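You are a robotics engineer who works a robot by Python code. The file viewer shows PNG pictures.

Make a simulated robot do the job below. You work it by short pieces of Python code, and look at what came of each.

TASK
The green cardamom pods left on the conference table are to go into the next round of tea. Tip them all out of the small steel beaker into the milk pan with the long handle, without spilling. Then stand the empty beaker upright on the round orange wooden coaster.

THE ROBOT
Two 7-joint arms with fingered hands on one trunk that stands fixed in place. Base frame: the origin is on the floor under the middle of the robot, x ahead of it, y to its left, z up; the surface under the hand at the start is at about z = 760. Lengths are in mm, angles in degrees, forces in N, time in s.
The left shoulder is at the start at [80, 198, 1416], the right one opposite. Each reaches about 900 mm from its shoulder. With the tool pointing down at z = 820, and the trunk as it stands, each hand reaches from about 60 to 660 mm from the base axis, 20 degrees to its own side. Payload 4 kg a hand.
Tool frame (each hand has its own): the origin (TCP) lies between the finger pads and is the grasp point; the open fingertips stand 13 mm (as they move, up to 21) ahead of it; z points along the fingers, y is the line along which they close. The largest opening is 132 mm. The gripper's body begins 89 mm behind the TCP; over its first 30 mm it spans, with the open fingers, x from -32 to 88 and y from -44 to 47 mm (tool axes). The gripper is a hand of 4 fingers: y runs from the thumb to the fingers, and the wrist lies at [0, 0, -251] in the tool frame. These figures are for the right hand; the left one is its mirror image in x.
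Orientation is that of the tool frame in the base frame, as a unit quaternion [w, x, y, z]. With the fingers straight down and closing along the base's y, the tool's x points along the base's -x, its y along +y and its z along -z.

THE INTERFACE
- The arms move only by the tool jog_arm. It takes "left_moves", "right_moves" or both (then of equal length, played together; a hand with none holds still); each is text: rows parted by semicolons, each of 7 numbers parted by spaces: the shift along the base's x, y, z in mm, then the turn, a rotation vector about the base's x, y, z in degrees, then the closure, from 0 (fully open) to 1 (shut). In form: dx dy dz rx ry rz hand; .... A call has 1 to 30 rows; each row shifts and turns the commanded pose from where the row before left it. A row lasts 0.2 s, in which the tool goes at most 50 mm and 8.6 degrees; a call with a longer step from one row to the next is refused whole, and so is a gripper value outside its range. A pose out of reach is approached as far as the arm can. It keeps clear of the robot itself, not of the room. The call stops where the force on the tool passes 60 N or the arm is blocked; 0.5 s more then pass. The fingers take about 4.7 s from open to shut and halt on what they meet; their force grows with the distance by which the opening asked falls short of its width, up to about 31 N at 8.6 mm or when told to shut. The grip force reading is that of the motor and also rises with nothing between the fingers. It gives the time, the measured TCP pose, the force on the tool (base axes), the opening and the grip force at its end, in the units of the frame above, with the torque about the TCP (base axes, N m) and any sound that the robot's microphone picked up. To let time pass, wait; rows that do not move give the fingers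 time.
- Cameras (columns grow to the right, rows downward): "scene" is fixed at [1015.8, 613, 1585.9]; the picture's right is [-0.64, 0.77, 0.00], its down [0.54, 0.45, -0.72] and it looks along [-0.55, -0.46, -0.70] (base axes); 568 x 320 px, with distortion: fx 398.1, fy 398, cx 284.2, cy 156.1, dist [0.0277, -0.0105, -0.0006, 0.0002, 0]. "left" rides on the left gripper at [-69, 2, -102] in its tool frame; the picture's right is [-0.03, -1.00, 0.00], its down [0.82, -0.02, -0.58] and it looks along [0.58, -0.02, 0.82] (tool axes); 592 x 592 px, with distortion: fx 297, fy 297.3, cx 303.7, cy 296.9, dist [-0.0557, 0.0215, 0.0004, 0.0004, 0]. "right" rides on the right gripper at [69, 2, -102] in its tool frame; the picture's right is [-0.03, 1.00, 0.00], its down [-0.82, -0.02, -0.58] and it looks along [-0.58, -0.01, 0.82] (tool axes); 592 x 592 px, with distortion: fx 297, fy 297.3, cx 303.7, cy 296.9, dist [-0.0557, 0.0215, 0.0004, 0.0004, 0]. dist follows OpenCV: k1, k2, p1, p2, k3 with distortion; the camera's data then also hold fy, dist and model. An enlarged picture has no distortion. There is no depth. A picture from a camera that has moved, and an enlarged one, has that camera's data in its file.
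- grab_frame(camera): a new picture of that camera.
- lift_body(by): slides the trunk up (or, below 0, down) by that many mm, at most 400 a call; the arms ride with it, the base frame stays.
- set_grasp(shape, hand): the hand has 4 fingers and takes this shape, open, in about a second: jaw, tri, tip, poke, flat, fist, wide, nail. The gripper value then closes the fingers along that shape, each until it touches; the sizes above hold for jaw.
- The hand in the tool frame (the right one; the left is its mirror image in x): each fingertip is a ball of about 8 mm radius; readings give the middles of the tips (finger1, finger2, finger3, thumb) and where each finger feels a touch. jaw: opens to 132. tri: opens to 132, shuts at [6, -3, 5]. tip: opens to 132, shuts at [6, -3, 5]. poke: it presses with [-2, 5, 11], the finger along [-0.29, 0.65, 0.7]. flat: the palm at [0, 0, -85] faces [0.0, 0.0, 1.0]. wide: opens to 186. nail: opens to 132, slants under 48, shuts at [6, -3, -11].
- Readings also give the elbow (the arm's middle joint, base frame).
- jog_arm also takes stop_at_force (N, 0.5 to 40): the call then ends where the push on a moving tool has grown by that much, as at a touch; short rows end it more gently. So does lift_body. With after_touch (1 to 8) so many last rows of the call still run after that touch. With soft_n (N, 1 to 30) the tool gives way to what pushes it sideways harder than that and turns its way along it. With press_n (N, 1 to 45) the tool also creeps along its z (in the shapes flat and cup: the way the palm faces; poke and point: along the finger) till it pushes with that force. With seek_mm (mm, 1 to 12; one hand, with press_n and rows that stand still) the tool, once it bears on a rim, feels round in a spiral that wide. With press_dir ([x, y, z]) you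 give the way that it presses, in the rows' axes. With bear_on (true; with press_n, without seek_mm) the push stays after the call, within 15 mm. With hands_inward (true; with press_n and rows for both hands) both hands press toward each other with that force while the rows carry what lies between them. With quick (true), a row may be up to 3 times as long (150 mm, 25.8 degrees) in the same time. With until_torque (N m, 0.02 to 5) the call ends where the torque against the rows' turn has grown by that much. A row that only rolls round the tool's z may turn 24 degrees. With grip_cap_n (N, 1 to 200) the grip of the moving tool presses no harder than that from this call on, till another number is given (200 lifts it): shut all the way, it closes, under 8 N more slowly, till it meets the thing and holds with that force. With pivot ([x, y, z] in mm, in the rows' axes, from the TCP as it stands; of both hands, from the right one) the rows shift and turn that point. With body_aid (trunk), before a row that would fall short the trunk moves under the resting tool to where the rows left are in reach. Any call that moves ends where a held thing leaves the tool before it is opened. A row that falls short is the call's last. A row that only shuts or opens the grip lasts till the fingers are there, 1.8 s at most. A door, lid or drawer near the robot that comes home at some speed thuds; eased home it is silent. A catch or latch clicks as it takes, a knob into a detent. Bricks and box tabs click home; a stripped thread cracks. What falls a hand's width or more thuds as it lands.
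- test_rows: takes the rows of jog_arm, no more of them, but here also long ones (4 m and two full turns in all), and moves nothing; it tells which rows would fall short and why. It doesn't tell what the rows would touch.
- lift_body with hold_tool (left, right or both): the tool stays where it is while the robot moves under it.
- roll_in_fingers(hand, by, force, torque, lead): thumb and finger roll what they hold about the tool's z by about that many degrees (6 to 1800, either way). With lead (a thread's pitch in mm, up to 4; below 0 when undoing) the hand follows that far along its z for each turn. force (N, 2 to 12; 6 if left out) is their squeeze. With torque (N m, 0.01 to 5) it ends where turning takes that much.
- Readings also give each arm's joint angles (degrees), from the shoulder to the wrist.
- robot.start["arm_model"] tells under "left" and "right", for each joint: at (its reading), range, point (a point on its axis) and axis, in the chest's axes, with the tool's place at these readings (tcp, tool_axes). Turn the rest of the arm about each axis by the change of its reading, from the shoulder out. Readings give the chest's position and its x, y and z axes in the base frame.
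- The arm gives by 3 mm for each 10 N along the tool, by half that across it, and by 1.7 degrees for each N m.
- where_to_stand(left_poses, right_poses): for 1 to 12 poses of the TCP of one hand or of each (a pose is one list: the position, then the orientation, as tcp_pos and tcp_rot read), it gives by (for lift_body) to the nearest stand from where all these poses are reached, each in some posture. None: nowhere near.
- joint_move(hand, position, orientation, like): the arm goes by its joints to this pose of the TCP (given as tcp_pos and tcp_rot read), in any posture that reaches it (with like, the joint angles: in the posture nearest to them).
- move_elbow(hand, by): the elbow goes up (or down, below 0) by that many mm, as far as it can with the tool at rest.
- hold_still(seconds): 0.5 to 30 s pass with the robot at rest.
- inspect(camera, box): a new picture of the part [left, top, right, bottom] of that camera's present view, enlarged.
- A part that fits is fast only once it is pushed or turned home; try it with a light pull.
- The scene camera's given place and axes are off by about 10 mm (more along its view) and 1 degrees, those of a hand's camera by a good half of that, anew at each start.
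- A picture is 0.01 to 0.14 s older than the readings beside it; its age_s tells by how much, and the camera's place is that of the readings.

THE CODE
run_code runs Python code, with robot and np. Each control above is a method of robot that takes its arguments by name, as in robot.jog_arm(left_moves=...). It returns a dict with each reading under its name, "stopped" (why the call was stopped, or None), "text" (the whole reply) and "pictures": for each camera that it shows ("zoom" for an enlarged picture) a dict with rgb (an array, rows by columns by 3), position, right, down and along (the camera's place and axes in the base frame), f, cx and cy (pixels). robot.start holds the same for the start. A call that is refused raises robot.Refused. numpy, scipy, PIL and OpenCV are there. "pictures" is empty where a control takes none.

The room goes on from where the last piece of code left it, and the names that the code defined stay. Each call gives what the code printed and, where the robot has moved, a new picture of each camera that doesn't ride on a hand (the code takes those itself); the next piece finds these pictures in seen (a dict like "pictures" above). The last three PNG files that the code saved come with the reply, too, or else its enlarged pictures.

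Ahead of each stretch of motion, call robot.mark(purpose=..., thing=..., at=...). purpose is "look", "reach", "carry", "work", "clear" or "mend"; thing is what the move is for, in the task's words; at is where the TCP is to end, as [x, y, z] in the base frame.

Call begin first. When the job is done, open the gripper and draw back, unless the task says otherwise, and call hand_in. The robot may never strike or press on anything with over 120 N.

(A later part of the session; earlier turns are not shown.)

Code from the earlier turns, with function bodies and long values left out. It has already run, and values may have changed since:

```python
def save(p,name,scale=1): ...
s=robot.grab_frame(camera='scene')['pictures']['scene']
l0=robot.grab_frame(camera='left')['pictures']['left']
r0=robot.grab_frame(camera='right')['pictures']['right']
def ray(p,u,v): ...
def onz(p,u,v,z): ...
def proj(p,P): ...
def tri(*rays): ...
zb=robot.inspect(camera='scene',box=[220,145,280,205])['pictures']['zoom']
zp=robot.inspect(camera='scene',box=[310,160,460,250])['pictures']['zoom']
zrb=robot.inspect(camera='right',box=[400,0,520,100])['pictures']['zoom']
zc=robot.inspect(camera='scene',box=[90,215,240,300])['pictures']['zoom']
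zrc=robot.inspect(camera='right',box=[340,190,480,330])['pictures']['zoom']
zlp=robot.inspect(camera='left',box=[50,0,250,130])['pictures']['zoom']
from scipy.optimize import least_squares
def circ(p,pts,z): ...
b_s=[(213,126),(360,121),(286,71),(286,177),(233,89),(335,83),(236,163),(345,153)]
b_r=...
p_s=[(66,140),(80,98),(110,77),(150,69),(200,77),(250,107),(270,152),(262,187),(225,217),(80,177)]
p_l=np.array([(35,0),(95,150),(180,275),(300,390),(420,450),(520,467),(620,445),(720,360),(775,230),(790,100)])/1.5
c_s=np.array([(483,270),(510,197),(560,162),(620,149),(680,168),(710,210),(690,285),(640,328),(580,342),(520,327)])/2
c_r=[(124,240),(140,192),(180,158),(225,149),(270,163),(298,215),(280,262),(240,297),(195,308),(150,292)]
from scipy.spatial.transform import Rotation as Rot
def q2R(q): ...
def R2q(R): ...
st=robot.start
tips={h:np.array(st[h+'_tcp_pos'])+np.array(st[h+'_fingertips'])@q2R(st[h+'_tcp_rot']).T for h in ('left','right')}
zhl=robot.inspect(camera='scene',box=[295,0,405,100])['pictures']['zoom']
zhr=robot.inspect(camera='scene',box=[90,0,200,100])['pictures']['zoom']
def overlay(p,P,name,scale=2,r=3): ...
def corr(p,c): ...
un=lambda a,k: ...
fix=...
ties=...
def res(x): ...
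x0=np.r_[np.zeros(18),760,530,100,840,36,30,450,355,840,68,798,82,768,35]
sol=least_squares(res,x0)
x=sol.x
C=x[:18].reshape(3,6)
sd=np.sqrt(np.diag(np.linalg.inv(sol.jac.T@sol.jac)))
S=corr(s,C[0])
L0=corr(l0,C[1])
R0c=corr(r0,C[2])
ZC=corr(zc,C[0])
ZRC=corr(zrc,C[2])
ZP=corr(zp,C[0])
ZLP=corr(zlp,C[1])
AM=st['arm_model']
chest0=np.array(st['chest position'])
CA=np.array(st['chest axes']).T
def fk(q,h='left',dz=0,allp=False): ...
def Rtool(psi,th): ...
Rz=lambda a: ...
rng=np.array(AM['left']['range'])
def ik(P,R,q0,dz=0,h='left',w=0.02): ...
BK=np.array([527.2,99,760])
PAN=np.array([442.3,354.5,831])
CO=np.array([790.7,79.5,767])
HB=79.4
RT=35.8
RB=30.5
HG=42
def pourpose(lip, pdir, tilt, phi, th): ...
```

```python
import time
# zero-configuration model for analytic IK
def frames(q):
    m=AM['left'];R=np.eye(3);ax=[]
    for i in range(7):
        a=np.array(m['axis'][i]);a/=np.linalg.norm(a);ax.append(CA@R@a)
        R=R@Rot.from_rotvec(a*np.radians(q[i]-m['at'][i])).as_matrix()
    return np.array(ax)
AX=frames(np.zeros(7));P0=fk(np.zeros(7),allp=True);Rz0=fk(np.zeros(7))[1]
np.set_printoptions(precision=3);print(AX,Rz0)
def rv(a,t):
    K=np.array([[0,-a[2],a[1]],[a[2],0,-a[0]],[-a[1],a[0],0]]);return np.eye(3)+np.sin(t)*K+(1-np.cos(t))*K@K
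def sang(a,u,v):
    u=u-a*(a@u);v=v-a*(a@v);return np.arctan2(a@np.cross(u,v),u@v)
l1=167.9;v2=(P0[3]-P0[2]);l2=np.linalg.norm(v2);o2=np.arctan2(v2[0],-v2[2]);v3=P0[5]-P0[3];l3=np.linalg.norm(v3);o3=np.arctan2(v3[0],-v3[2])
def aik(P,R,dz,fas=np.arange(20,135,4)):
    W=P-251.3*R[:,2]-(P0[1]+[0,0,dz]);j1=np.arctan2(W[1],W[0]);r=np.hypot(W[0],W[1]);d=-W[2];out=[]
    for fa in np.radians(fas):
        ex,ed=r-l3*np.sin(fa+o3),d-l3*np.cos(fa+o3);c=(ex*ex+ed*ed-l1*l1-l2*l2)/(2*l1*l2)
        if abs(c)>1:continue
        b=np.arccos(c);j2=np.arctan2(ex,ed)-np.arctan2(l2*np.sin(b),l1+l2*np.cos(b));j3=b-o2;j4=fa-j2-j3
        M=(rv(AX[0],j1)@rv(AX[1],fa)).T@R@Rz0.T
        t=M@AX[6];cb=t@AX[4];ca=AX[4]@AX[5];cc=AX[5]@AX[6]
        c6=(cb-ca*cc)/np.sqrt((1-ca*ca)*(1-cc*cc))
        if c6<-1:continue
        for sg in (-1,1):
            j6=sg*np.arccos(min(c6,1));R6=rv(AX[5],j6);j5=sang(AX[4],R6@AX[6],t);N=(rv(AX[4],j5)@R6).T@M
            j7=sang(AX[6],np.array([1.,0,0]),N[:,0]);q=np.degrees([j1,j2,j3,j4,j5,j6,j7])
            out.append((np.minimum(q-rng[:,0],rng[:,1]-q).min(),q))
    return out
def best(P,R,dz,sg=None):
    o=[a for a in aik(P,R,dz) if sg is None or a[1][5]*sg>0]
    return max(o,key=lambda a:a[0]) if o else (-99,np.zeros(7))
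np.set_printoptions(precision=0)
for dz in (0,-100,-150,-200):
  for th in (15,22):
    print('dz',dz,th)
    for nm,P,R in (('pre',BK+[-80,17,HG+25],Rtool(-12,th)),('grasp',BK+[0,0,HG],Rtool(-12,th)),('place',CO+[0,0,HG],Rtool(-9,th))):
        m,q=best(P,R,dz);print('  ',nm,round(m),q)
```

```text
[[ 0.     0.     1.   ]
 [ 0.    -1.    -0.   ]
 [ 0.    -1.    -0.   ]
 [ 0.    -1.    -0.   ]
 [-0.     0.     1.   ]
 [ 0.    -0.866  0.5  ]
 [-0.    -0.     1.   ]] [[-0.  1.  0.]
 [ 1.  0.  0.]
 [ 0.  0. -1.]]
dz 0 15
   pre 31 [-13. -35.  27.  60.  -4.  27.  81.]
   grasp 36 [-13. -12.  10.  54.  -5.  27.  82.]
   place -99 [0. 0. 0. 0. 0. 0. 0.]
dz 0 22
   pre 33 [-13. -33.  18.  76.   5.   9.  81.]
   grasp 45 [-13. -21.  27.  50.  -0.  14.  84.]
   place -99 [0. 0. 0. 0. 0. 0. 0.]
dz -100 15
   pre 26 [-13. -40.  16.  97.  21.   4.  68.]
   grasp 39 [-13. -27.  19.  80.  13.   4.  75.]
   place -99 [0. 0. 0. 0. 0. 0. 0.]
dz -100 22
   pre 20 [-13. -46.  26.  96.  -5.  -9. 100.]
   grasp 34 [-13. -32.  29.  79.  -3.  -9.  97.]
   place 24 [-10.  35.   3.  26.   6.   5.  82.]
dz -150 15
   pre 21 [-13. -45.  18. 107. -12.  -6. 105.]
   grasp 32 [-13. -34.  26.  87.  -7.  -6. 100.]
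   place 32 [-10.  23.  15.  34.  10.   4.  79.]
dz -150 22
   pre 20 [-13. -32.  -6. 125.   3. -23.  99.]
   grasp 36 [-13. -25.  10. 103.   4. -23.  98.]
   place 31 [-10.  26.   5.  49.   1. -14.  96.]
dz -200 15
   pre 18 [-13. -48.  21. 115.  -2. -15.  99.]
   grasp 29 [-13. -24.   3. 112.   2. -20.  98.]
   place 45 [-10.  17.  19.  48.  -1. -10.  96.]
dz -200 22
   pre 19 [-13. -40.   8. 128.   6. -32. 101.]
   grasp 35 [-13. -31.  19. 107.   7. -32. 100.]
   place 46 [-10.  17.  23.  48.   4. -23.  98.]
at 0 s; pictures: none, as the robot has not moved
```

```python
t0=time.time()
resu=[]
for dz in (-60,-130,-180):
  for th in (18,):
    for phi in (60,70,80,-60,-70,-80):
      for hd in (0,15,30,45,60):
        pdir=hd+phi;p=np.array([np.cos(np.radians(pdir)),np.sin(np.radians(pdir)),0]);ms=[];qs=[]
        for tilt,back,up in ((0,80,60),(60,35,55),(90,22,35),(130,15,25)):
            P,R,B=pourpose(PAN-back*p+[0,0,up],pdir,tilt,phi,th);m,q=best(P,R,dz);ms.append(round(m));qs.append(q)
        if min(ms[1:])>4:print(dz,phi,pdir,ms,qs[1],qs[3])
print(time.time()-t0)
```

```text
[25, 24, 29, 41] [ 37. -42.  25.  98.  88. -49.  80.] [  59.  -25.   26.   67. -107.   92. -100.]
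-60 80 110 [36, 24, 29, 38] [ 15. -42.  23.  99.  40. -11. 117.] [ 49. -28.  14.  83. -85.  64. -97.]
-60 80 125 [43, 36, 27, 26] [  -3.  -30.   10.  104.  -56.  -33. -129.] [  30.  -40.   28.   76.  -38.   39. -124.]
-60 80 140 [50, 37, 28, 28] [ -11.  -29.   27.   87.  -57.  -59. -108.] [   7.  -26.    2.   92. -126.  -40.   11.]
-60 -60 -60 [31, 29, 32, 39] [ 40. -32.   9. 118.  23. -48.  25.] [-11. -27.  24.  83. -58. -87.  75.]
-60 -60 -45 [33, 21, 32, 48] [ 22. -45.  28. 109. -17. -50.  75.] [ -13.  -18.   28.   70.  -45. -110.   88.]
-60 -60 -30 [16, 30, 37, 35] [  5. -32.  12. 117. -26. -79. 112.] [ -13.  -10.   37.   49.  -30. -129.  105.]
-60 -60 -15 [22, 33, 38, 18] [  -5.  -33.   27.  102.  -21. -106.  139.] [ -10.    4.   41.   23.  -11. -146.  129.]
-60 -70 -70 [34, 27, 30, 30] [ 46. -39.  24. 103.  45. -35.  -7.] [ -2. -36.  24.  83. -87. -58.  83.]
-60 -70 -55 [35, 29, 29, 39] [ 28. -37.  11. 114. -20. -32.  64.] [-11. -22.  13.  85. -66. -86.  85.]
-60 -70 -40 [27, 28, 35, 45] [  8. -38.  17. 109. -42. -62. 113.] [ -14.  -14.   19.   71.  -52. -110.   95.]
-60 -70 -25 [18, 31, 46, 34] [ -6. -25.   5. 111. -35. -95. 137.] [ -14.   -6.   29.   49.  -35. -130.  112.]
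-60 -70 -10 [27, 42, 33, 15] [ -11.  -23.   22.   94.   74.  122. -105.] [ -11.    9.   32.   23.  -14. -149.  137.]
-60 -80 -80 [38, 35, 29, 26] [ 51. -31.  13. 102.  76. -37. -37.] [ 20. -40.  28.  76.  10.  37. -67.]
-60 -80 -65 [36, 24, 29, 37] [ 35. -42.  24.  99.  -6.  -9.  37.] [ -0. -28.  11.  85. -99. -60.  98.]
-60 -80 -50 [24, 24, 28, 40] [ 13. -42.  23.  99. -63. -44. 122.] [-11. -26.  25.  69. -75. -88.  99.]
-60 -80 -35 [16, 36, 42, 50] [ -4. -30.  12. 102.  83.  82. -87.] [ -15.  -16.   27.   57.  -58. -111.  107.]
-60 -80 -20 [26, 37, 42, 32] [-12. -29.  28.  85.  72. 111. -93.] [ -14.   -4.   31.   37.  -39. -132.  123.]
-130 60 75 [15, 26, 24, 12] [ 44. -37.  24. 121.  75. -93. 125.] [  59.   -7.   27.   72. -152.  138.  -95.]
-130 60 90 [33, 18, 21, 27] [ 27. -48.  34. 118.  47. -66. 138.] [  60.  -35.   63.   56. -137.  113.  -86.]
-130 60 105 [35, 5, 17, 35] [  9. -37.  19. 126. 159.  62. -36.] [  58.  -31.   30.   93. -128.   92.  -66.]
-130 70 70 [17, 31, 30, 19] [  54.  -30.   18.  116.   96. -106.  115.] [  60.   -5.   20.   73. -145.  136. -100.]
-130 70 85 [26, 24, 32, 34] [ 42. -42.  24. 118.  75. -74. 113.] [  61.  -20.   27.   80. -130.  113.  -86.]
-130 70 100 [31, 23, 25, 38] [ 22. -40.  17. 124.  38. -47. 138.] [  59.  -28.   21.   94. -119.   90.  -74.]
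-130 70 115 [38, 18, 18, 25] [  3. -42.  27. 116. 146.  45. -12.] [ 50. -41.  29.  96. 107. -61. 145.]
-130 70 130 [50, 34, 26, 27] [  -8.  -30.   21.  113.  -27.  -66. -137.] [ 32. -39.  13. 109. 104. -22. 129.]
-130 80 80 [13, 31, 38, 41] [ 52. -35.  20. 111.  97. -91. 101.] [  62.  -14.   16.   82. -123.  113.  -92.]
-130 80 95 [22, 21, 33, 33] [ 37. -45.  26. 112.  78. -54.  98.] [  59.  -33.   33.   81. -109.   89.  -87.]
-130 80 110 [31, 21, 25, 31] [ 15. -45.  24. 113.  22. -23. 142.] [ 49. -35.  18.  97. 120. -60. 131.]
-130 80 125 [40, 32, 22, 20] [ -3. -34.  15. 115. 121.  41.  13.] [  30.  -46.   29.   93.  -48.   27. -107.]
-130 80 140 [52, 33, 31, 31] [ -11.  -33.   31.   98.  -46.  -64. -120.] [   7.  -32.    5.  107. -113.  -31.   -9.]
-130 -60 -60 [31, 23, 28, 34] [ 40. -37.  21. 124.  25. -62.  32.] [-11. -32.  29.  95. -53. -89.  64.]
-130 -60 -45 [32, 18, 29, 42] [ 22. -48.  33. 118.  -8. -63.  72.] [ -13.  -24.   34.   81.  -44. -112.   77.]
-130 -60 -30 [14, 24, 39, 32] [  5. -37.  22. 123. -19. -90. 106.] [ -13.  -21.   58.   47.  -30. -132.   99.]
-130 -60 -15 [6, 31, 28, 12] [  -5.  -35.   34.  110.  -17. -116.  134.] [ -10.   -7.   64.   19.   -9. -152.  126.]
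-130 -70 -70 [34, 24, 27, 25] [ 46. -42.  28. 114.  40. -47.   7.] [ -2. -41.  26.  99. -77. -56.  66.]
-130 -70 -55 [31, 23, 25, 38] [ 28. -41.  17. 124.  -9. -44.  59.] [-11. -28.  19.  97. -62. -86.  72.]
-130 -70 -40 [24, 24, 36, 45] [  8. -42.  23. 119. -33. -70. 104.] [ -14.  -21.   27.   82.  -51. -110.   84.]
-130 -70 -25 [17, 29, 43, 32] [  -6.  -30.   16.  118.  -30. -103.  129.] [ -14.  -20.   53.   46.  -36. -132.  105.]
-130 -70 -10 [24, 34, 25, 10] [ -11.  -26.   28.  103.   67.  130. -121.] [ -11.   -5.   59.   18.  -13. -154.  132.]
-130 -80 -80 [38, 31, 25, 20] [ 51. -35.  18. 113.  63. -44. -16.] [ 20. -46.  28.  94.  23.  24. -75.]
-130 -80 -65 [31, 21, 26, 31] [ 35. -45.  25. 112.   3. -22.  36.] [ -0. -35.  15. 100. -90. -55.  81.]
-130 -80 -50 [21, 21, 28, 32] [ 13. -45.  24. 113. -48. -49. 106.] [-11. -34.  31.  83. -73. -86.  86.]
-130 -80 -35 [13, 32, 37, 42] [ -4. -34.  17. 114. -45. -87. 130.] [ -15.  -16.   16.   84.  -59. -110.   90.]
-130 -80 -20 [23, 33, 37, 32] [ -12.  -33.   32.   97.   68.  116. -107.] [ -14.   -1.    9.   76.  -44. -132.  103.]
-180 60 75 [13, 25, 19, 16] [  44.  -41.   35.  122.   77. -101.  134.] [  59.    1.    9.   93.  139. -141. -156.]
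-180 60 90 [28, 18, 16, 26] [ 27. -42.  28. 129.  48. -79. 149.] [  60.  -38.   67.   63. -138.  115.  -79.]
-180 60 105 [41, 9, 9, 33] [  9. -30.  13. 137. 155.  76. -42.] [  58.  -23.   15.  112. -131.   96.  -55.]
-180 60 120 [49, 27, 6, 28] [ -3. -39.  40. 115. 130.  80. -17.] [  51.  -38.   23.  114. -127.   67.  -42.]
-180 70 70 [14, 30, 25, 21] [  54.  -34.   29.  117.   99. -112.  125.] [  60.  -10.   29.   77. -143.  136.  -92.]
-180 70 85 [20, 20, 25, 34] [ 42. -46.  33. 121.  74. -80. 122.] [  61.  -11.    9.  102. -130.  114.  -74.]
-180 70 100 [27, 21, 22, 34] [ 22. -45.  27. 126.  38. -55. 145.] [  59.  -32.   28.  100. -121.   91.  -66.]
-180 70 115 [42, 18, 12, 28] [  3. -46.  35. 119. 146.  54. -19.] [  50.  -31.    9.  119. -115.   62.  -53.]
-180 70 130 [48, 32, 22, 23] [ -8. -34.  31. 115. 117.  73.  -2.] [  32.  -43.   19.  116. -110.   23.  -37.]
-180 80 80 [11, 27, 34, 42] [ 52. -39.  28. 115.  97. -95. 110.] [  62.  -20.   25.   87. -122.  112.  -83.]
-180 80 95 [18, 17, 31, 39] [ 37. -49.  32. 117.  73. -59. 109.] [  59.  -27.   16.  102. -112.   88.  -74.]
-180 80 110 [27, 17, 21, 26] [ 15. -49.  30. 119.  20. -32. 149.] [ 49. -40.  23. 105. 113. -58. 140.]
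-180 80 125 [44, 27, 12, 28] [ -3. -39.  24. 119. 127.  48.   2.] [ 30. -35.   4. 119. 117. -19. 114.]
-180 80 140 [48, 32, 29, 29] [ -11.  -25.   18.  115.  -37.  -71. -130.] [  7. -37.  12. 113. -98. -28. -28.]
-180 -60 -60 [31, 22, 24, 33] [ 40. -42.  33. 125.  27. -72.  36.] [-11. -23.  13. 114. -49. -92.  53.]
-180 -60 -45 [27, 17, 26, 46] [ 22. -42.  28. 130.  -1. -77.  71.] [ -13.  -16.   20.  100.  -43. -115.   67.]
-180 -60 -30 [11, 23, 37, 30] [  5. -41.  34. 124. -15. -97. 104.] [ -13.  -25.   63.   54.  -31. -134.   93.]
-180 -60 -15 [8, 28, 25, 9] [  -5.  -38.   42.  112.  -13. -122.  131.] [ -10.  -12.   79.   14.   -8. -155.  124.]
-180 -70 -70 [34, 20, 22, 25] [ 46. -46.  36. 117.  39. -56.  15.] [ -2. -30.   4. 122. -66. -57.  51.]
-180 -70 -55 [26, 20, 22, 33] [ 28. -46.  27. 126.  -3. -53.  58.] [-11. -33.  27. 102. -60. -87.  64.]
-180 -70 -40 [20, 20, 34, 41] [  8. -46.  32. 122. -27. -76.  99.] [ -14.  -25.   34.   87.  -51. -111.   76.]
-180 -70 -25 [15, 28, 39, 31] [  -6.  -35.   27.  119.  -27. -108.  125.] [ -14.  -24.   60.   53.  -38. -133.   98.]
-180 -70 -10 [20, 29, 20, 8] [ -11.  -29.   36.  105.   61.  135. -132.] [ -11.  -11.   75.   13.  -13. -156.  130.]
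-180 -80 -80 [38, 27, 21, 27] [ 51. -39.  27. 116.  58. -50.  -6.] [  20.  -34.    2.  120. -118.  -13.   84.]
-180 -80 -65 [29, 17, 21, 27] [ 35. -49.  31. 118.   6. -32.  37.] [ -0. -39.  20. 107. -84. -54.  70.]
-180 -80 -50 [17, 17, 28, 39] [ 13. -49.  31. 118. -40. -54.  98.] [-11. -27.  14. 105. -69. -84.  73.]
-180 -80 -35 [10, 27, 33, 44] [ -4. -39.  26. 117. -41. -90. 124.] [ -15.  -22.   25.   89.  -59. -109.   82.]
-180 -80 -20 [19, 33, 35, 33] [ -12.  -25.   19.  114.   64.  121. -121.] [ -14.   -9.   21.   79.  -47. -131.   94.]
1.2604551315307617
at 0 s; pictures: none, as the robot has not moved
```

```python
from scipy.interpolate import PchipInterpolator as PC
TH=20;HG=44;PHI=-70;PDIR=-58;DZ=-180
def rows(poses,start,hand):
    P0_,R0_=start;out=[]
    hs=hand if np.ndim(hand) else [hand]*len(poses)
    for (P,R),h in zip(poses,hs):
        d=P-P0_;r=np.degrees(Rot.from_matrix(R@R0_.T).as_rotvec());out.append(' '.join('%.3f'%a for a in (*d,*r,h)));P0_,R0_=P,R
    return '; '.join(out)
def steps(poses,start):
    a=[start]+list(poses)
    return np.array([(np.linalg.norm(b[0]-c[0]),np.degrees(Rot.from_matrix(b[1]@c[1].T).magnitude())) for b,c in zip(a[1:],a[:-1])])
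def handsph(half=42):
    sp=[]
    for sx in (-18,18):
        for sy in (-1,1):
            for z,y,r in ((10,half,9),(-2,half+1,10),(-12,half+3,12),(-25,half+5,11),(-40,half+7,13),(-55,(half+7)*.7+9,12),(-70,(half+7)*.35+19,12),(-85,30,12),(-100,32,16),(-120,30,16)): sp.append((sx,sy*y,z,r))
    for z in (-130,-160,-190,-220,-251): sp.append((0,0,z,42))
    sp+=[(-74,2,-110,20),(-50,2,-110,10),(38,0,-110,20)]
    return np.array(sp)
a_=np.linspace(0,2*np.pi,72,endpoint=False)
panpts=np.c_[PAN[0]+69*np.cos(a_),PAN[1]+69*np.sin(a_),np.full(72,831),np.zeros(72)]
hnd=np.c_[np.linspace([410,439,819],[353,557,846],20),np.full(20,13)]
obst=np.r_[panpts,hnd]
def clear(P,R,B=None,half=42):
    sp=handsph(half);W=P+sp[:,:3]@R.T;r=sp[:,3]
    if B is not None:
        bp=np.concatenate([np.c_[(RB+(RT-RB)*f)*np.cos(a_),(RB+(RT-RB)*f)*np.sin(a_),np.full(72,HB*f-HG)] for f in np.linspace(0,1,6)])
        W=np.r_[W,P+bp@B.T];r=np.r_[r,np.zeros(len(bp))]
    D=np.linalg.norm(W[:,None]-obst[None,:,:3],axis=2)-r[:,None]-obst[None,:,3]
    return D.min(),(W[:,2]-r).min()-760
pv=np.array([np.cos(np.radians(PDIR)),np.sin(np.radians(PDIR)),0])
fb=PC([0,30,60,75,90,110,135],[10,14,18,20,21,20,16]);fu=PC([0,30,60,75,90,110,135],[110,92,62,47,36,30,28])
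def pp(t):return pourpose(PAN-fb(t)*pv+[0,0,fu(t)],PDIR,t,PHI,TH)
for t in (0,15,30,45,60,75,90,100,110,120,135):
    P,R,B=pp(t);m,q=best(P,R,DZ,-1);print(t,P,np.array(clear(P,R,B)),round(m),q,'wrist',P-251*R[:,2])
start=(np.array(st['left_tcp_pos'])+[0,0,DZ],q2R(st['left_tcp_rot']))
key=[(np.array([465,113,850.]),Rtool(-12.5,TH)),(BK+[0,0,HG],Rtool(-12.5,TH)),(BK+[-10,50,HG+80],Rtool(-6,TH)),(np.array([470,270,905.]),Rtool(5,TH))]+[pp(t)[:2] for t in (30,60,75,90,105,120,135,100,60)]+[(np.array([600,250,900.]),Rtool(0,TH)),(CO+[0,0,HG+30],Rtool(-9,TH)),(CO+[0,0,HG],Rtool(-9,TH))]
r=robot.test_rows(left_moves=rows(key,start,0));print(r['text'])
```

```text
0 [418. 393. 906.] [ 31. 102.] 21 [ 54. -37.  19. 126.  67. -66.  58.] wrist [187. 344. 991.]
15 [413. 402. 908.] [32. 98.] 18 [ 49. -48.  36. 120.  54. -61.  52.] wrist [ 195.  332. 1012.]
30 [409. 408. 910.] [28. 97.] 20 [ 43. -44.  29. 127.  36. -61.  54.] wrist [ 207.  313. 1025.]
45 [407. 411. 909.] [27. 97.] 20 [ 33. -45.  30. 127.  16. -58.  56.] wrist [ 221.  290. 1027.]
60 [407. 411. 906.] [21. 92.] 18 [ 23. -41.  23. 129.  -4. -60.  61.] wrist [ 237.  265. 1019.]
75 [409. 408. 903.] [19. 90.] 22 [ 13. -44.  29. 122. -23. -62.  67.] wrist [ 254.  238. 1004.]
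90 [412. 402. 903.] [23. 89.] 22 [  4. -44.  33. 115. -38. -68.  71.] wrist [270. 212. 983.]
100 [416. 396. 905.] [24. 89.] 29 [ -1. -37.  24. 117. -44. -74.  69.] wrist [280. 195. 969.]
110 [421. 389. 907.] [23. 89.] 26 [ -5. -40.  31. 108. -51. -78.  70.] wrist [290. 180. 953.]
120 [426. 381. 909.] [23. 90.] 33 [ -8. -29.  15. 114. -56. -82.  65.] wrist [298. 167. 935.]
135 [434. 368. 909.] [24. 74.] 33 [-12. -22.   7. 112. -64. -85.  60.] wrist [308. 151. 906.]
left hand would fall short: row 4, 5, 6, 7, 8, 13, 14 (row 4: the arm would meet the robot's body; short by 46.0 mm and 4.0 degrees; another posture of the arm reaches the last pose; with body_aid the robot looks for a place from which the rows are in reach)
left fingertips at the last pose, as now bent (base frame): [[813.0, 150.0, 1007.0], [801.0, 152.0, 973.0], [777.0, 6.0, 973.0], [789.0, 4.0, 1007.0]]
at 0 s; pictures: scene
```

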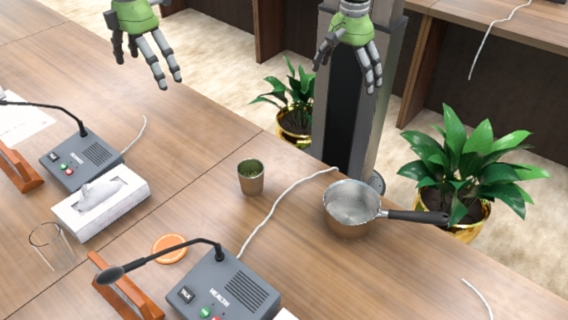

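```python
def pp2(t,pdir,phi,th=20):
    pv=np.array([np.cos(np.radians(pdir)),np.sin(np.radians(pdir)),0])
    return pourpose(PAN-fb(t)*pv+[0,0,fu(t)],pdir,t,phi,th)
def test(dz,phi,p0,p1,th=20):
    start=(np.array(st['left_tcp_pos'])+[0,0,dz],q2R(st['left_tcp_rot']))
    f=lambda t:pp2(t,p0+(p1-p0)*t/135,phi,th)[:2]
    mid=(BK+[0,0,HG]+f(0)[0])/2;mid[2]=895
    key=[(np.array([465,113,850.]),Rtool(-12.5,th)),(BK+[0,0,HG],Rtool(-12.5,th)),(mid,Rtool((p0-phi-12.5)/2,th))]+[f(t) for t in (20,60,90,115,135,100,60)]+[(np.array([600,250,900.]),Rtool(10,th)),(CO+[0,0,HG],Rtool(-9,th))]
    r=robot.test_rows(left_moves=rows(key,start,0));return r
for dz in (-130,-180):
    for phi,p0,p1 in ((-70,-35,-35),(-70,-30,-30),(-70,-25,-45),(-70,-40,-40),(-75,-35,-35),(80,110,110),(70,110,110)):
        r=test(dz,phi,p0,p1);print(dz,phi,p0,p1,r['text'].split('\n')[0][:170])
print(r.keys())
```

```text
-130 -70 -35 -35 left hand would fall short: row 4, 5 (row 4: the arm would meet the robot's body; short by 62.0 mm and 12.0 degrees; another posture of the arm reaches the last pose; wit
-130 -70 -30 -30 every row is in reach
-130 -70 -25 -45 every row is in reach
-130 -70 -40 -40 left hand would fall short: row 4, 5 (row 4: the arm would meet the robot's body; short by 125.0 mm and 22.0 degrees; another posture of the arm reaches the last pose; wi
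-130 -75 -35 -35 every row is in reach
-130 80 110 110 left hand would fall short: row 5, 6, 7, 8, 9, 10, 11 (row 5: the arm would meet the robot's body; short by 8.0 mm and 33.0 degrees; another posture of the arm reaches th
-130 70 110 110 left hand would fall short: row 5, 6, 7, 8, 9, 10, 11 (row 5: the arm would meet the robot's body; short by 3.0 mm and 13.0 degrees; another posture of the arm reaches th
-180 -70 -35 -35 left hand would fall short: row 4, 5 (row 4: the arm would meet the robot's body; short by 58.0 mm and 11.0 degrees; another posture of the arm reaches the last pose; wit
-180 -70 -30 -30 every row is in reach
-180 -70 -25 -45 every row is in reach
-180 -70 -40 -40 left hand would fall short: row 4, 5 (row 4: the arm would meet the robot's body; short by 124.0 mm and 22.0 degrees; another posture of the arm reaches the last pose; wi
-180 -75 -35 -35 every row is in reach
-180 80 110 110 left hand would fall short: row 5, 6, 7, 8, 9, 10, 11 (row 5: the arm would meet the robot's body; short by 8.0 mm and 32.0 degrees; another posture of the arm reaches th
-180 70 110 110 left hand would fall short: row 5, 6, 7, 8, 9, 10 (row 5: the arm would meet the robot's body; short by 3.0 mm and 13.0 degrees; another posture of the arm reaches the la
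dict_keys(['stopped', 'text', 'left hand would fall short', 'left fingertips at the last pose, as now bent (base frame)', 'pictures'])
at 0 s; pictures: scene
```

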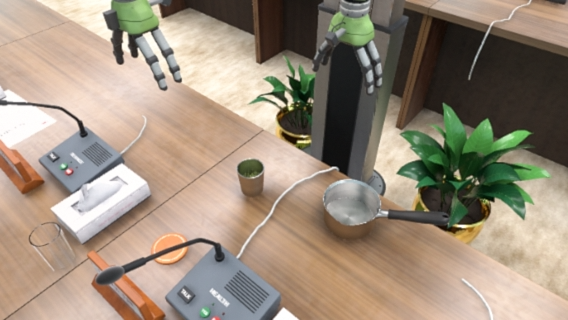

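```python
DZ=-170;PHI=-75
r=test(DZ,PHI,-28,-38);print(r['text'][:100])
assert r['text'].startswith('every')
def pose(r,h='left'):return np.array(r[h+'_tcp_pos']),q2R(r[h+'_tcp_rot'])
def ease(n):
    u=np.arange(1,n+1)/n;return u*u*(3-2*u)
def line(a,b,us):
    w=Rot.from_matrix(b[1]@a[1].T).as_rotvec();return [(a[0]+(b[0]-a[0])*u,Rot.from_rotvec(w*u).as_matrix()@a[1]) for u in us]
robot.mark(purpose='reach',thing='small steel beaker',at=[527,99,804])
r=robot.lift_body(by=DZ);print(r['text'])
assert r['stopped'] is None
cur=pose(r);pre=(np.array([468,112,838.]),Rtool(-12.5,TH))
ps=line(cur,pre,ease(13));print(steps(ps,cur).max(0),min(clear(*p,half=74)[0] for p in ps))
t=robot.test_rows(left_moves=rows(ps,cur,0));print(t['text'])
if t['text'].startswith('every'):
    r=robot.jog_arm(left_moves=rows(ps,cur,0));print(r['text']);cmd=pre
    l1_=robot.grab_frame(camera='left')['pictures']['left']
    rim=np.c_[BK[0]+RT*np.cos(a_),BK[1]+RT*np.sin(a_),np.full(72,839.4)];bot=np.c_[BK[0]+30*np.cos(a_),BK[1]+30*np.sin(a_),np.full(72,760)]
    overlay(corr(l1_,C[1]),np.r_[rim,bot],'a.png',1.5,2)
```

```text
every row is in reach
left fingertips at the last pose, as now bent (base frame): [[813.0, 150.0, 99
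time_s: 2.6
left_tcp_pos: [317.3, 222.5, 899.8]
left_tcp_rot: [-0.001, 0.0, 1.0, 0.0]
left_force: [0.2, -0.9, -0.7]
left_torque: [0.0, 0.0, 0.0]
left_opening: 131.9
left_grip_force: 0.1
left_shape: jaw
left_fingertips: [[-17.5, 73.6, 4.9], [18.0, 74.0, 4.7], [18.1, -74.3, 4.2], [-17.8, -74.6, 4.2]]
left_joint angles: [6.0, -65.8, 90.5, 92.7, 71.8, -161.3, 155.8]
left_elbow: [29.0, 190.6, 1044.0]
right_tcp_pos: [645.4, -62.8, 958.8]
right_tcp_rot: [0.0, 0.0, 1.0, 0.0]
right_force: [0.2, -1.2, -0.1]
right_torque: [-0.01, 0.02, -0.02]
right_opening: 131.9
right_grip_force: 0.0
right_shape: jaw
right_fingertips: [[18.5, 74.5, 5.2], [-17.9, 73.0, 4.5], [-17.8, -73.8, 5.2], [17.5, -73.3, 5.0]]
right_joint angles: [-13.5, 48.8, 15.5, 54.1, 104.7, 165.0, 28.2]
right_elbow: [364.3, -130.4, 1095.0]
trunk travel left (down, up): [-656.0, 184.0]
chest position: [3.0, 1.3, 1250.4]
chest axes: [[1.0, 0.0, -0.0019], [0.0, 1.0, -0.0005], [0.0019, 0.0005, 1.0]]
[23.  8.] 49.319372460888694
every row is in reach
left fingertips at the last pose, as now bent (base frame): [[495.0, 182.0, 853.0], [483.0, 184.0, 819.0], [451.0, 40.0, 819.0], [463.0, 37.0, 853.0]]
time_s: 6.2
left_tcp_pos: [468.9, 113.5, 837.6]
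left_tcp_rot: [0.571, 0.089, 0.814, -0.062]
left_force: [0.4, -0.9, 0.2]
left_torque: [0.01, 0.01, 0.01]
left_opening: 131.9
left_grip_force: 0.0
left_shape: jaw
left_fingertips: [[-17.5, 73.6, 4.9], [18.0, 74.0, 4.7], [18.1, -74.3, 4.2], [-17.8, -74.6, 4.2]]
left_joint angles: [-13.1, -37.4, 10.3, 120.1, 4.7, -26.3, 98.6]
left_elbow: [-62.7, 230.8, 944.5]
right_tcp_pos: [646.1, -62.2, 957.6]
right_tcp_rot: [-0.001, 0.0, 1.0, 0.0]
right_force: [-0.8, 0.0, 0.0]
right_torque: [0.03, 0.02, 0.02]
right_opening: 131.9
right_grip_force: 0.0
right_shape: jaw
right_fingertips: [[18.5, 74.5, 5.2], [-17.9, 73.0, 4.5], [-17.8, -73.8, 5.2], [17.5, -73.3, 5.0]]
right_joint angles: [-13.4, 48.2, 18.2, 52.0, 104.5, 165.3, 28.0]
right_elbow: [364.3, -130.4, 1095.0]
left joints allow a turn about the tool's z of: [270.0, -70.0]
trunk travel left (down, up): [-656.0, 184.0]
chest position: [1.8, 0.8, 1244.3]
chest axes: [[1.0, 0.0, -0.002], [0.0, 1.0, -0.0005], [0.002, 0.0005, 1.0]]
at 6 s; pictures: scene, a.png
```

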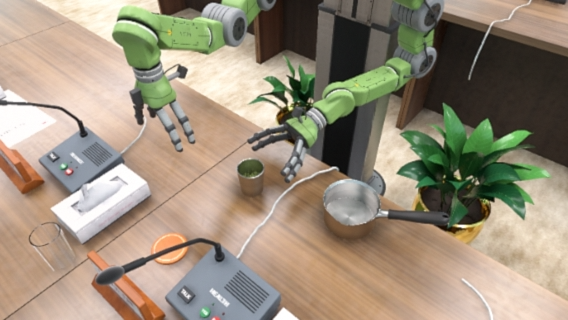

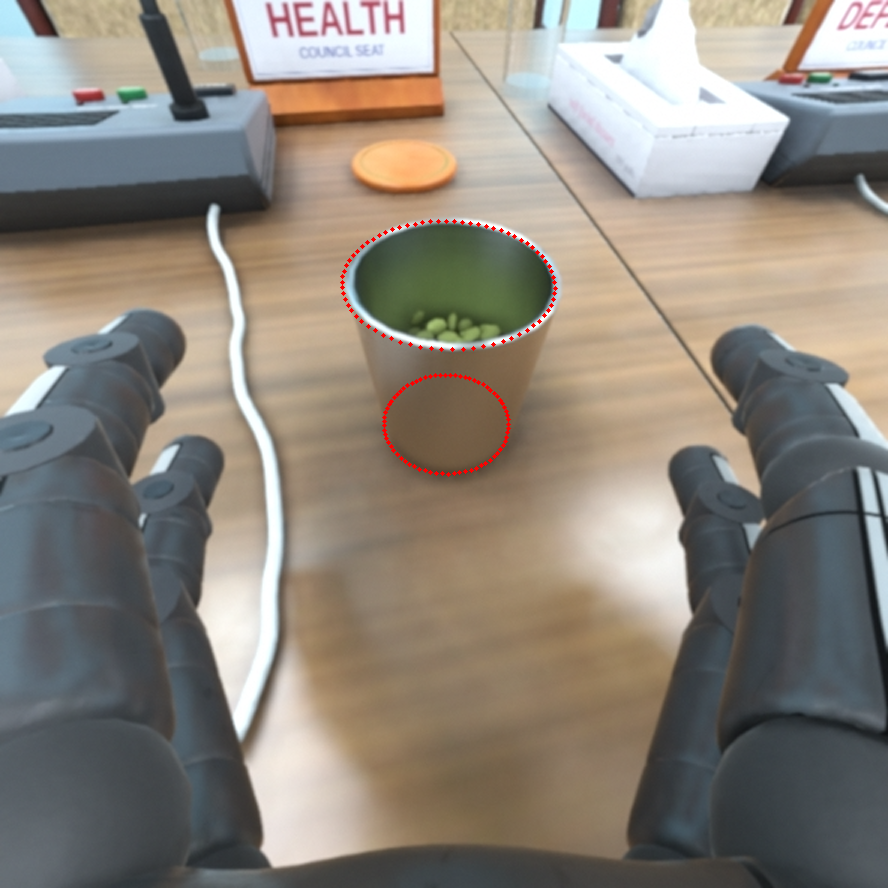

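```python
cmd=(pre[0]+[0.7,1.0,-0.7],pre[1])
g=(np.array([529.5,97.4,804.]),Rtool(-12.5,TH))
ps=line(cmd,g,ease(7))
robot.mark(purpose='reach',thing='small steel beaker',at=[529.5,97.4,804])
r=robot.jog_arm(left_moves=rows(ps+[g,g,g],cmd,list(np.linspace(.04,.28,7))+[1,1,1]),grip_cap_n=18);print(r['text']);cmd=g
l2_=robot.grab_frame(camera='left')['pictures']['left'];overlay(corr(l2_,C[1]),np.r_[rim,bot],'a.png',1.5,2)
z=robot.inspect(camera='scene',box=[210,130,330,210])['pictures']['zoom'];save(z,'b.png',2)
```

```text
time_s: 10.5
left_tcp_pos: [528.8, 97.0, 803.9]
left_tcp_rot: [0.57, 0.089, 0.815, -0.062]
left_force: [0.3, -0.8, 0.2]
left_mean force: [0.49, -0.28, -0.05]
left_torque: [-0.03, 0.02, 0.0]
left_opening: 56.0
left_grip_force: 18.2
left_shape: jaw
left_fingertips: [[-18.1, 36.0, 5.8], [18.6, 38.4, 4.9], [18.1, -35.0, 5.4], [-17.5, -33.3, 5.2]]
left_touch: [[-18.2, 30.7, 2.9], [19.8, 33.0, 3.2], [20.3, -31.3, 3.1], [-17.4, -31.0, -3.3]]
left_joint angles: [-13.4, -25.4, 9.6, 107.0, 3.1, -24.3, 99.2]
left_elbow: [2.5, 217.9, 921.1]
right_tcp_pos: [646.2, -62.3, 957.5]
right_tcp_rot: [-0.001, 0.0, 1.0, 0.0]
right_force: [1.0, 0.3, 0.4]
right_mean force: [0.14, 0.29, 0.06]
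right_torque: [0.02, -0.02, -0.01]
right_opening: 131.9
right_grip_force: 0.1
right_shape: jaw
right_fingertips: [[18.5, 74.5, 5.2], [-17.9, 73.0, 4.5], [-17.8, -73.8, 5.2], [17.5, -73.3, 5.0]]
right_joint angles: [-13.5, 48.1, 18.4, 52.0, 104.4, 165.3, 27.9]
right_elbow: [364.3, -130.4, 1095.0]
left joints allow a turn about the tool's z of: [270.0, -70.0]
trunk travel left (down, up): [-656.0, 184.0]
chest position: [2.2, 0.7, 1244.3]
chest axes: [[1.0, 0.0, -0.0023], [0.0, 1.0, -0.0004], [0.0023, 0.0004, 1.0]]
at 11 s; pictures: scene, a.png, b.png
```

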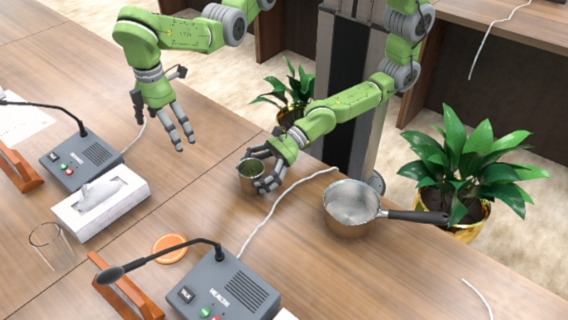

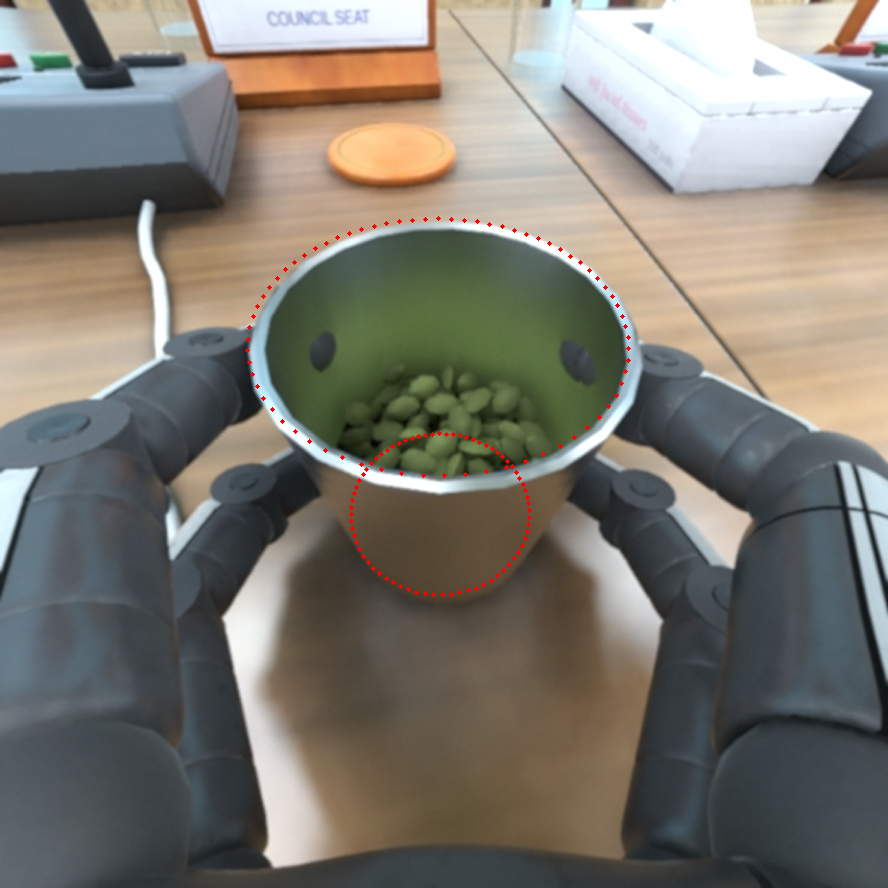

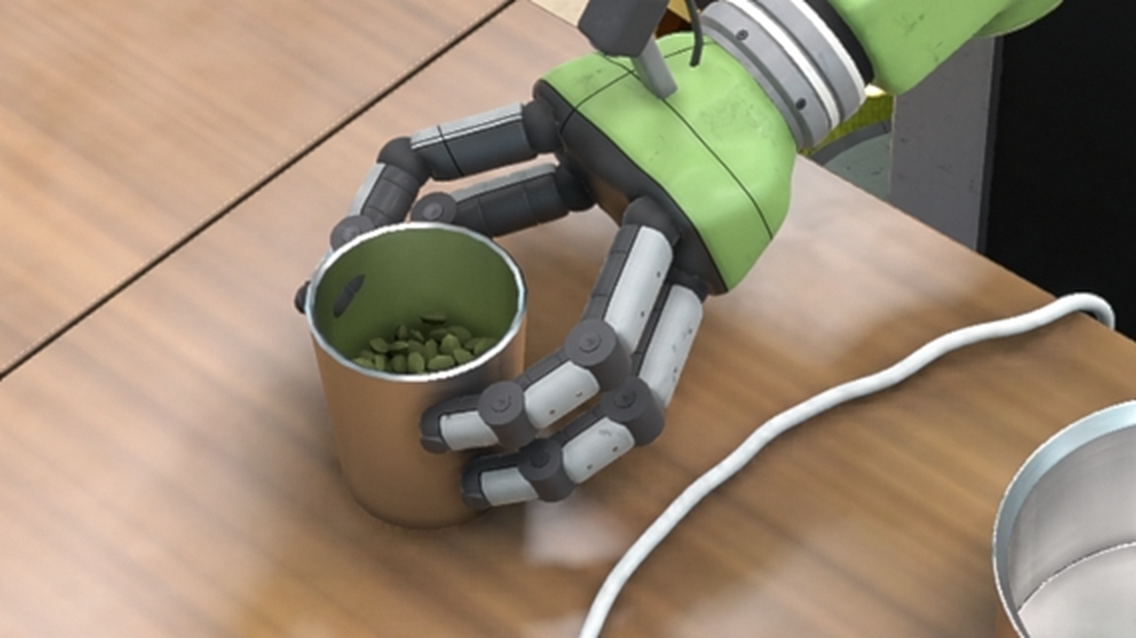

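```python
np.set_printoptions(precision=1)
L2=corr(l2_,C[1]);Z=corr(z,C[0]);Pg,Rg=pose(r)
for a,b in (((65,425),(590,343)),((205,341),(501,402))):
    X,e=tri(ray(L2,*un(a,1.5)),ray(Z,*un(b,2)));print('knuckle',(X-Pg)@Rg,e)
rimpx=un([(249,355),(275,288),(345,238),(440,221),(540,240),(610,293),(641,360),(615,432),(540,478),(442,493),(345,474),(275,425)],1.5)
for zz in (839.4,841,843):print(circ(L2,rimpx,zz))
def handsph(half=36):
    sp=[]
    for sx in (-18,18):
        for sy in (-1,1):
            for z,y,r in ((5,half,9),(-5,half+6,10),(-15,half+12,12),(-29,half+17,11),(-43,half+23,13),(-58,half*.67+26,12),(-73,half*.33+28,12),(-87,30,12),(-100,32,16),(-120,30,16)): sp.append((sx,sy*y,z,r))
    for z in (-130,-160,-190,-220,-251): sp.append((0,0,z,42))
    sp+=[(-74,2,-110,20),(-50,2,-110,10),(38,0,-110,20)]
    return np.array(sp)
cb=circ(L2,rimpx,840.5)[0];off=Rg.T@(np.array([cb[0],cb[1],804])-Pg);print('beaker middle in tool',off)
fb=PC([0,30,60,75,90,110,140],[8,12,18,20,21,20,15]);fu=PC([0,30,60,75,90,110,140],[110,94,68,54,41,30,27])
def pour(t):
    pdir=-28-10*t/135;pv=np.array([np.cos(np.radians(pdir)),np.sin(np.radians(pdir)),0])
    P,R,B=pourpose(PAN-fb(t)*pv+[0,0,fu(t)],pdir,t,PHI,TH);return P-R@off,R
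def clr(P,R):
    B=R@Rtool(0,TH).T
    sp=handsph();W=P+sp[:,:3]@R.T;rr=sp[:,3]
    bp=np.concatenate([np.c_[(RB+(RT-RB)*f)*np.cos(a_),(RB+(RT-RB)*f)*np.sin(a_),np.full(72,HB*f-HG)] for f in np.linspace(0,1,6)])
    W=np.r_[W,P+R@off+bp@B.T];rr=np.r_[rr,np.zeros(len(bp))]
    D=np.linalg.norm(W[:,None]-obst[None,:,:3],axis=2)-rr[:,None]-obst[None,:,3]
    return np.array([D.min(),(W[:,2]-rr).min()-760,np.degrees(np.arccos(min(1,B[2,2])))])
for t in (0,30,45,60,70,80,90,100,110,120,135):
    P,R=pour(t);m,q=best(P,R,DZ,-1);print(t,P,clr(P,R),round(m),q)
def bez(pts,u):
    pts=[np.array(p,float) for p in pts]
    while len(pts)>1:pts=[a+(b-a)*u for a,b in zip(pts[:-1],pts[1:])]
    return pts[0]
sm=lambda u:(lambda v:v*v*(3-2*v))(np.clip(u,0,1))
def Rb(hd,t):return Rz(hd+PHI)@Rot.from_euler('y',t,degrees=True).as_matrix()@Rtool(-PHI,TH)
T0=35;e=pour(T0);hd1=-28-10*T0/135-PHI
carry=[(bez([g[0],g[0]+[0,0,110],[520,230,925],e[0]+[25,-50,2],e[0]],u),Rb(-12.5+(hd1+12.5)*sm((u-.05)/.85),T0*np.clip((u-.6)/.4,0,1)**2)) for u in ease(20)]
for p,s_ in zip(carry,steps(carry,cmd)):print(p[0],s_,clr(*p),best(*p,DZ,-1)[1])
print(robot.test_rows(left_moves=rows(carry+[pour(t) for t in (50,65,80,95,110,125,140)],cmd,1))['text'])
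```

```text
knuckle [-26.7  54.4 -46.2] [np.float64(0.14956694006780227), np.float64(0.1495669400677055)]
knuckle [-26.2  49.2 -13.1] [np.float64(0.2604140652962198), np.float64(0.2604140652963016)]
(array([524.8,  98.3,  36.5]), np.float64(1.1209690179759804))
(array([522.9,  98.7,  35.4]), np.float64(1.0888271081975205))
(array([520.6,  99.2,  34.1]), np.float64(1.0486497207631302))
beaker middle in tool [ 1.8  0.4 -5.2]
0 [407.7 378.8 905.5] [ 30.6 101.6   0. ] 9 [  3.1 -42.5  22.2 124.3 -35.2 -64.4 162.7]
30 [393.8 388.8 911.2] [30.6 98.9 30. ] 21 [ -0.1 -45.1  35.6 117.5 -30.3 -83.4 140.2]
45 [390.2 392.3 911.8] [ 30.1 100.5  45. ] 24 [ -2.4 -33.7  22.7 123.  -29.3 -94.2 129. ]
60 [389.6 394.2 910.7] [26.8 97.2 60. ] 27 [ -4.8 -38.9  36.6 110.3 -33.  -98.8 122.2]
70 [391.2 394.1 909.4] [23.  93.4 70. ] 33 [  -6.4  -33.    30.3  110.7  -34.8 -103.1  115.8]
80 [394.3 393.  907.7] [20.4 90.  80. ] 33 [  -7.9  -24.4   18.6  113.8  -37.1 -106.7  108.9]
90 [398.8 390.9 906. ] [19.2 84.8 90. ] 39 [  -9.3  -26.8   26.2  104.7  -40.7 -108.   104.6]
100 [404.8 387.6 904.8] [ 14.8  79.  100. ] 38 [ -10.6  -27.8   31.5   96.4  -44.3 -109.1  100.1]
110 [411.7 383.3 905. ] [ 12.  76. 110.] 39 [ -11.7  -16.5   13.   103.4  -47.8 -110.5   91.8]
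120 [419.3 378.3 906.6] [ 11.7  76.1 120. ] 46 [ -12.6  -18.8   20.2   94.6  -52.  -110.5   86.6]
135 [431.9 369.2 907.2] [ 13.2  67.1 135. ] 41 [ -13.7  -24.7   36.    76.6  -58.5 -110.    80.7]
[529.5  97.4 807.2] [3.2 0. ] [117.7   3.3   0. ] [-12.5 -35.9  30.2  93.8   5.3 -20.8  95.2]
[529.4  98.  815.9] [8.7 0. ] [115.7  12.    0. ] [-12.3 -28.5  15.8 104.8   6.9 -25.5  96. ]
[529.2 100.2 828.6] [12.9  0. ] [112.5  24.7   0. ] [-11.8 -36.2  29.5  98.7   8.1 -25.5  94.7]
[528.5 105.3 843.7] [15.9  0.6] [107.9  39.8   0. ] [-11.3 -32.8  22.4 106.4   8.9 -30.1  96.3]
[527.  114.5 859.4] [18.3  1.8] [101.6  55.5   0. ] [-10.9 -28.9  14.4 114.5   7.3 -34.8 100.5]
[524.  128.5 874.3] [20.7  3.2] [93.6 70.4  0. ] [-10.9 -38.1  29.3 108.7   1.4 -35.1 106.9]
[519.1 147.4 887.4] [23.5  4.7] [84.5 83.5  0. ] [-11.4 -33.4  19.5 117.9  -4.7 -40.9 116.3]
[511.8 170.7 898. ] [26.6  6.1] [75.7 94.1  0. ] [-12.2 -39.5  28.2 115.2 -14.1 -43.6 127.7]
[501.8 197.4 905.8] [29.5  7. ] [ 67.8 101.9   0. ] [-13.2 -43.5  33.3 114.2 -22.9 -48.3 139.5]
[489.3 226.1 911.1] [31.7  7.5] [ 51.7 107.2   0. ] [-13.9 -34.5  17.3 125.2 -25.9 -57.8 147.4]
[474.9 255.2 914. ] [32.7  7.3] [ 39.5 110.1   0. ] [-13.7 -36.3  19.4 124.9 -30.2 -63.6 155.4]
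[459.4 283.4 915.3] [32.2  6.6] [ 40.4 111.1   0.5] [-12.7 -37.3  20.3 125.  -32.5 -68.7 160.7]
[443.9 309.2 915.3] [30.2  5.9] [ 39.  110.    3.1] [-11.  -38.9  22.9 124.1 -33.3 -73.4 162.4]
[429.4 331.8 914.7] [26.9  5.8] [ 39.9 107.5   7.4] [ -8.8 -40.9  26.4 122.5 -33.  -77.2 160.8]
[416.9 350.7 913.9] [22.6  6. ] [ 40.8 104.7  13. ] [ -6.3 -42.8  29.9 120.9 -32.1 -79.8 156.5]
[407.1 365.5 913.1] [17.9  6.2] [ 38.8 102.2  19.2] [ -3.9 -44.2  32.7 119.5 -31.2 -81.4 150.7]
[400.  376.6 912.5] [13.1  6. ] [ 35.6 100.5  25.2] [ -2.2 -45.1  34.8 118.3 -30.6 -82.7 145. ]
[395.5 384.2 912.1] [8.8 5.1] [32.3 99.7 30.3] [ -1.3 -45.4  36.5 116.9 -30.5 -84.3 140.8]
[393.1 388.6 911.9] [5.  3.5] [29.8 99.4 33.7] [ -0.9 -45.4  37.5 115.9 -30.5 -85.6 138.1]
[392.4 390.1 911.8] [1.7 1.3] [29.1 99.4 35. ] [ -0.8 -34.5  20.5 126.  -28.4 -89.  134.9]
every row is in reach
left fingertips at the last pose, as now bent (base frame): [[475.0, 359.0, 917.0], [454.0, 361.0, 946.0], [400.0, 380.0, 901.0], [423.0, 377.0, 873.0]]
at 11 s; pictures: scene
```

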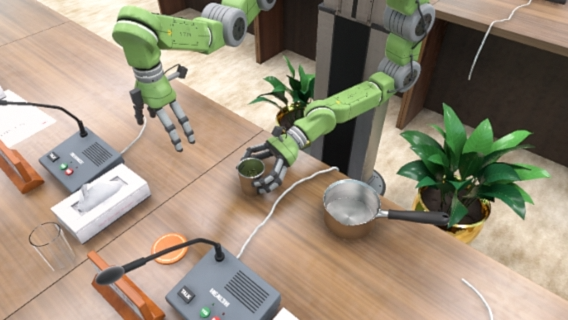

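```python
fu=PC([0,30,60,75,90,110,140],[110,94,68,54,42,34,31])
e=pour(T0)
carry=[(bez([g[0],g[0]+[0,0,110],[520,230,925],e[0]+[25,-50,2],e[0]],u),Rb(-12.5+(hd1+12.5)*sm((u-.05)/.87),T0*np.clip((u-.45)/.55,0,1)**2)) for u in ease(21)]
print(steps(carry,cmd).max(0))
t=robot.test_rows(left_moves=rows(carry+[pour(t) for t in (50,65,80,95,110,125,140)],cmd,1));assert t['text'].startswith('every'),t['text']
robot.mark(purpose='carry',thing='small steel beaker with cardamom pods, to the milk pan',at=[float(v) for v in e[0]])
r=robot.jog_arm(left_moves=rows(carry,cmd,1));cmd=e
def brief(r):print('\n'.join(l for l in r['text'].split('\n') if not l.startswith(('right_','chest axes','trunk'))),'\nstopped:',r['stopped'])
brief(r);print(e[0])
def model(P,R):
    B=R@Rtool(0,TH).T;c=P+R@off
    return np.r_[c+np.c_[RT*np.cos(a_),RT*np.sin(a_),np.full(72,36.5)]@B.T,c+np.c_[30*np.cos(a_),30*np.sin(a_),np.full(72,-44)]@B.T]
def look(r,box=[280,110,430,245],extra=None):
    global lp,zs
    M=np.r_[model(*pose(r)),panpts[:,:3] if extra is None else extra]
    lp=robot.grab_frame(camera='left')['pictures']['left'];overlay(corr(lp,C[1]),M,'a.png',1.5,1)
    zs=robot.inspect(camera='scene',box=box)['pictures']['zoom'];overlay(corr(zs,C[0]),M,'b.png',2.5,1)
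look(r)
```

```text
[31.1  7. ]
time_s: 15.0
left_tcp_pos: [392.2, 389.9, 912.1]
left_tcp_rot: [0.356, -0.157, 0.828, 0.403]
left_force: [-1.4, 0.0, -1.1]
left_torque: [-0.01, 0.02, 0.0]
left_opening: 54.8
left_grip_force: 18.3
left_shape: jaw
left_fingertips: [[-18.1, 36.0, 5.8], [18.6, 38.4, 4.9], [18.1, -35.0, 5.4], [-17.5, -33.3, 5.2]]
left_touch: [[-17.9, 32.1, 3.5], [18.5, 32.8, 2.8], [18.9, -29.6, 2.8], [-18.0, -31.1, -2.0]]
left_joint angles: [-1.3, -36.2, 23.0, 125.5, -28.2, -89.8, 135.2]
left_elbow: [-22.5, 199.1, 938.1]
left joints allow a turn about the tool's z of: [310.0, -30.0]
chest position: [2.0, 1.0, 1244.3] 
stopped: None
[392.4 390.1 911.8]
at 15 s; pictures: scene, a.png, b.png
```

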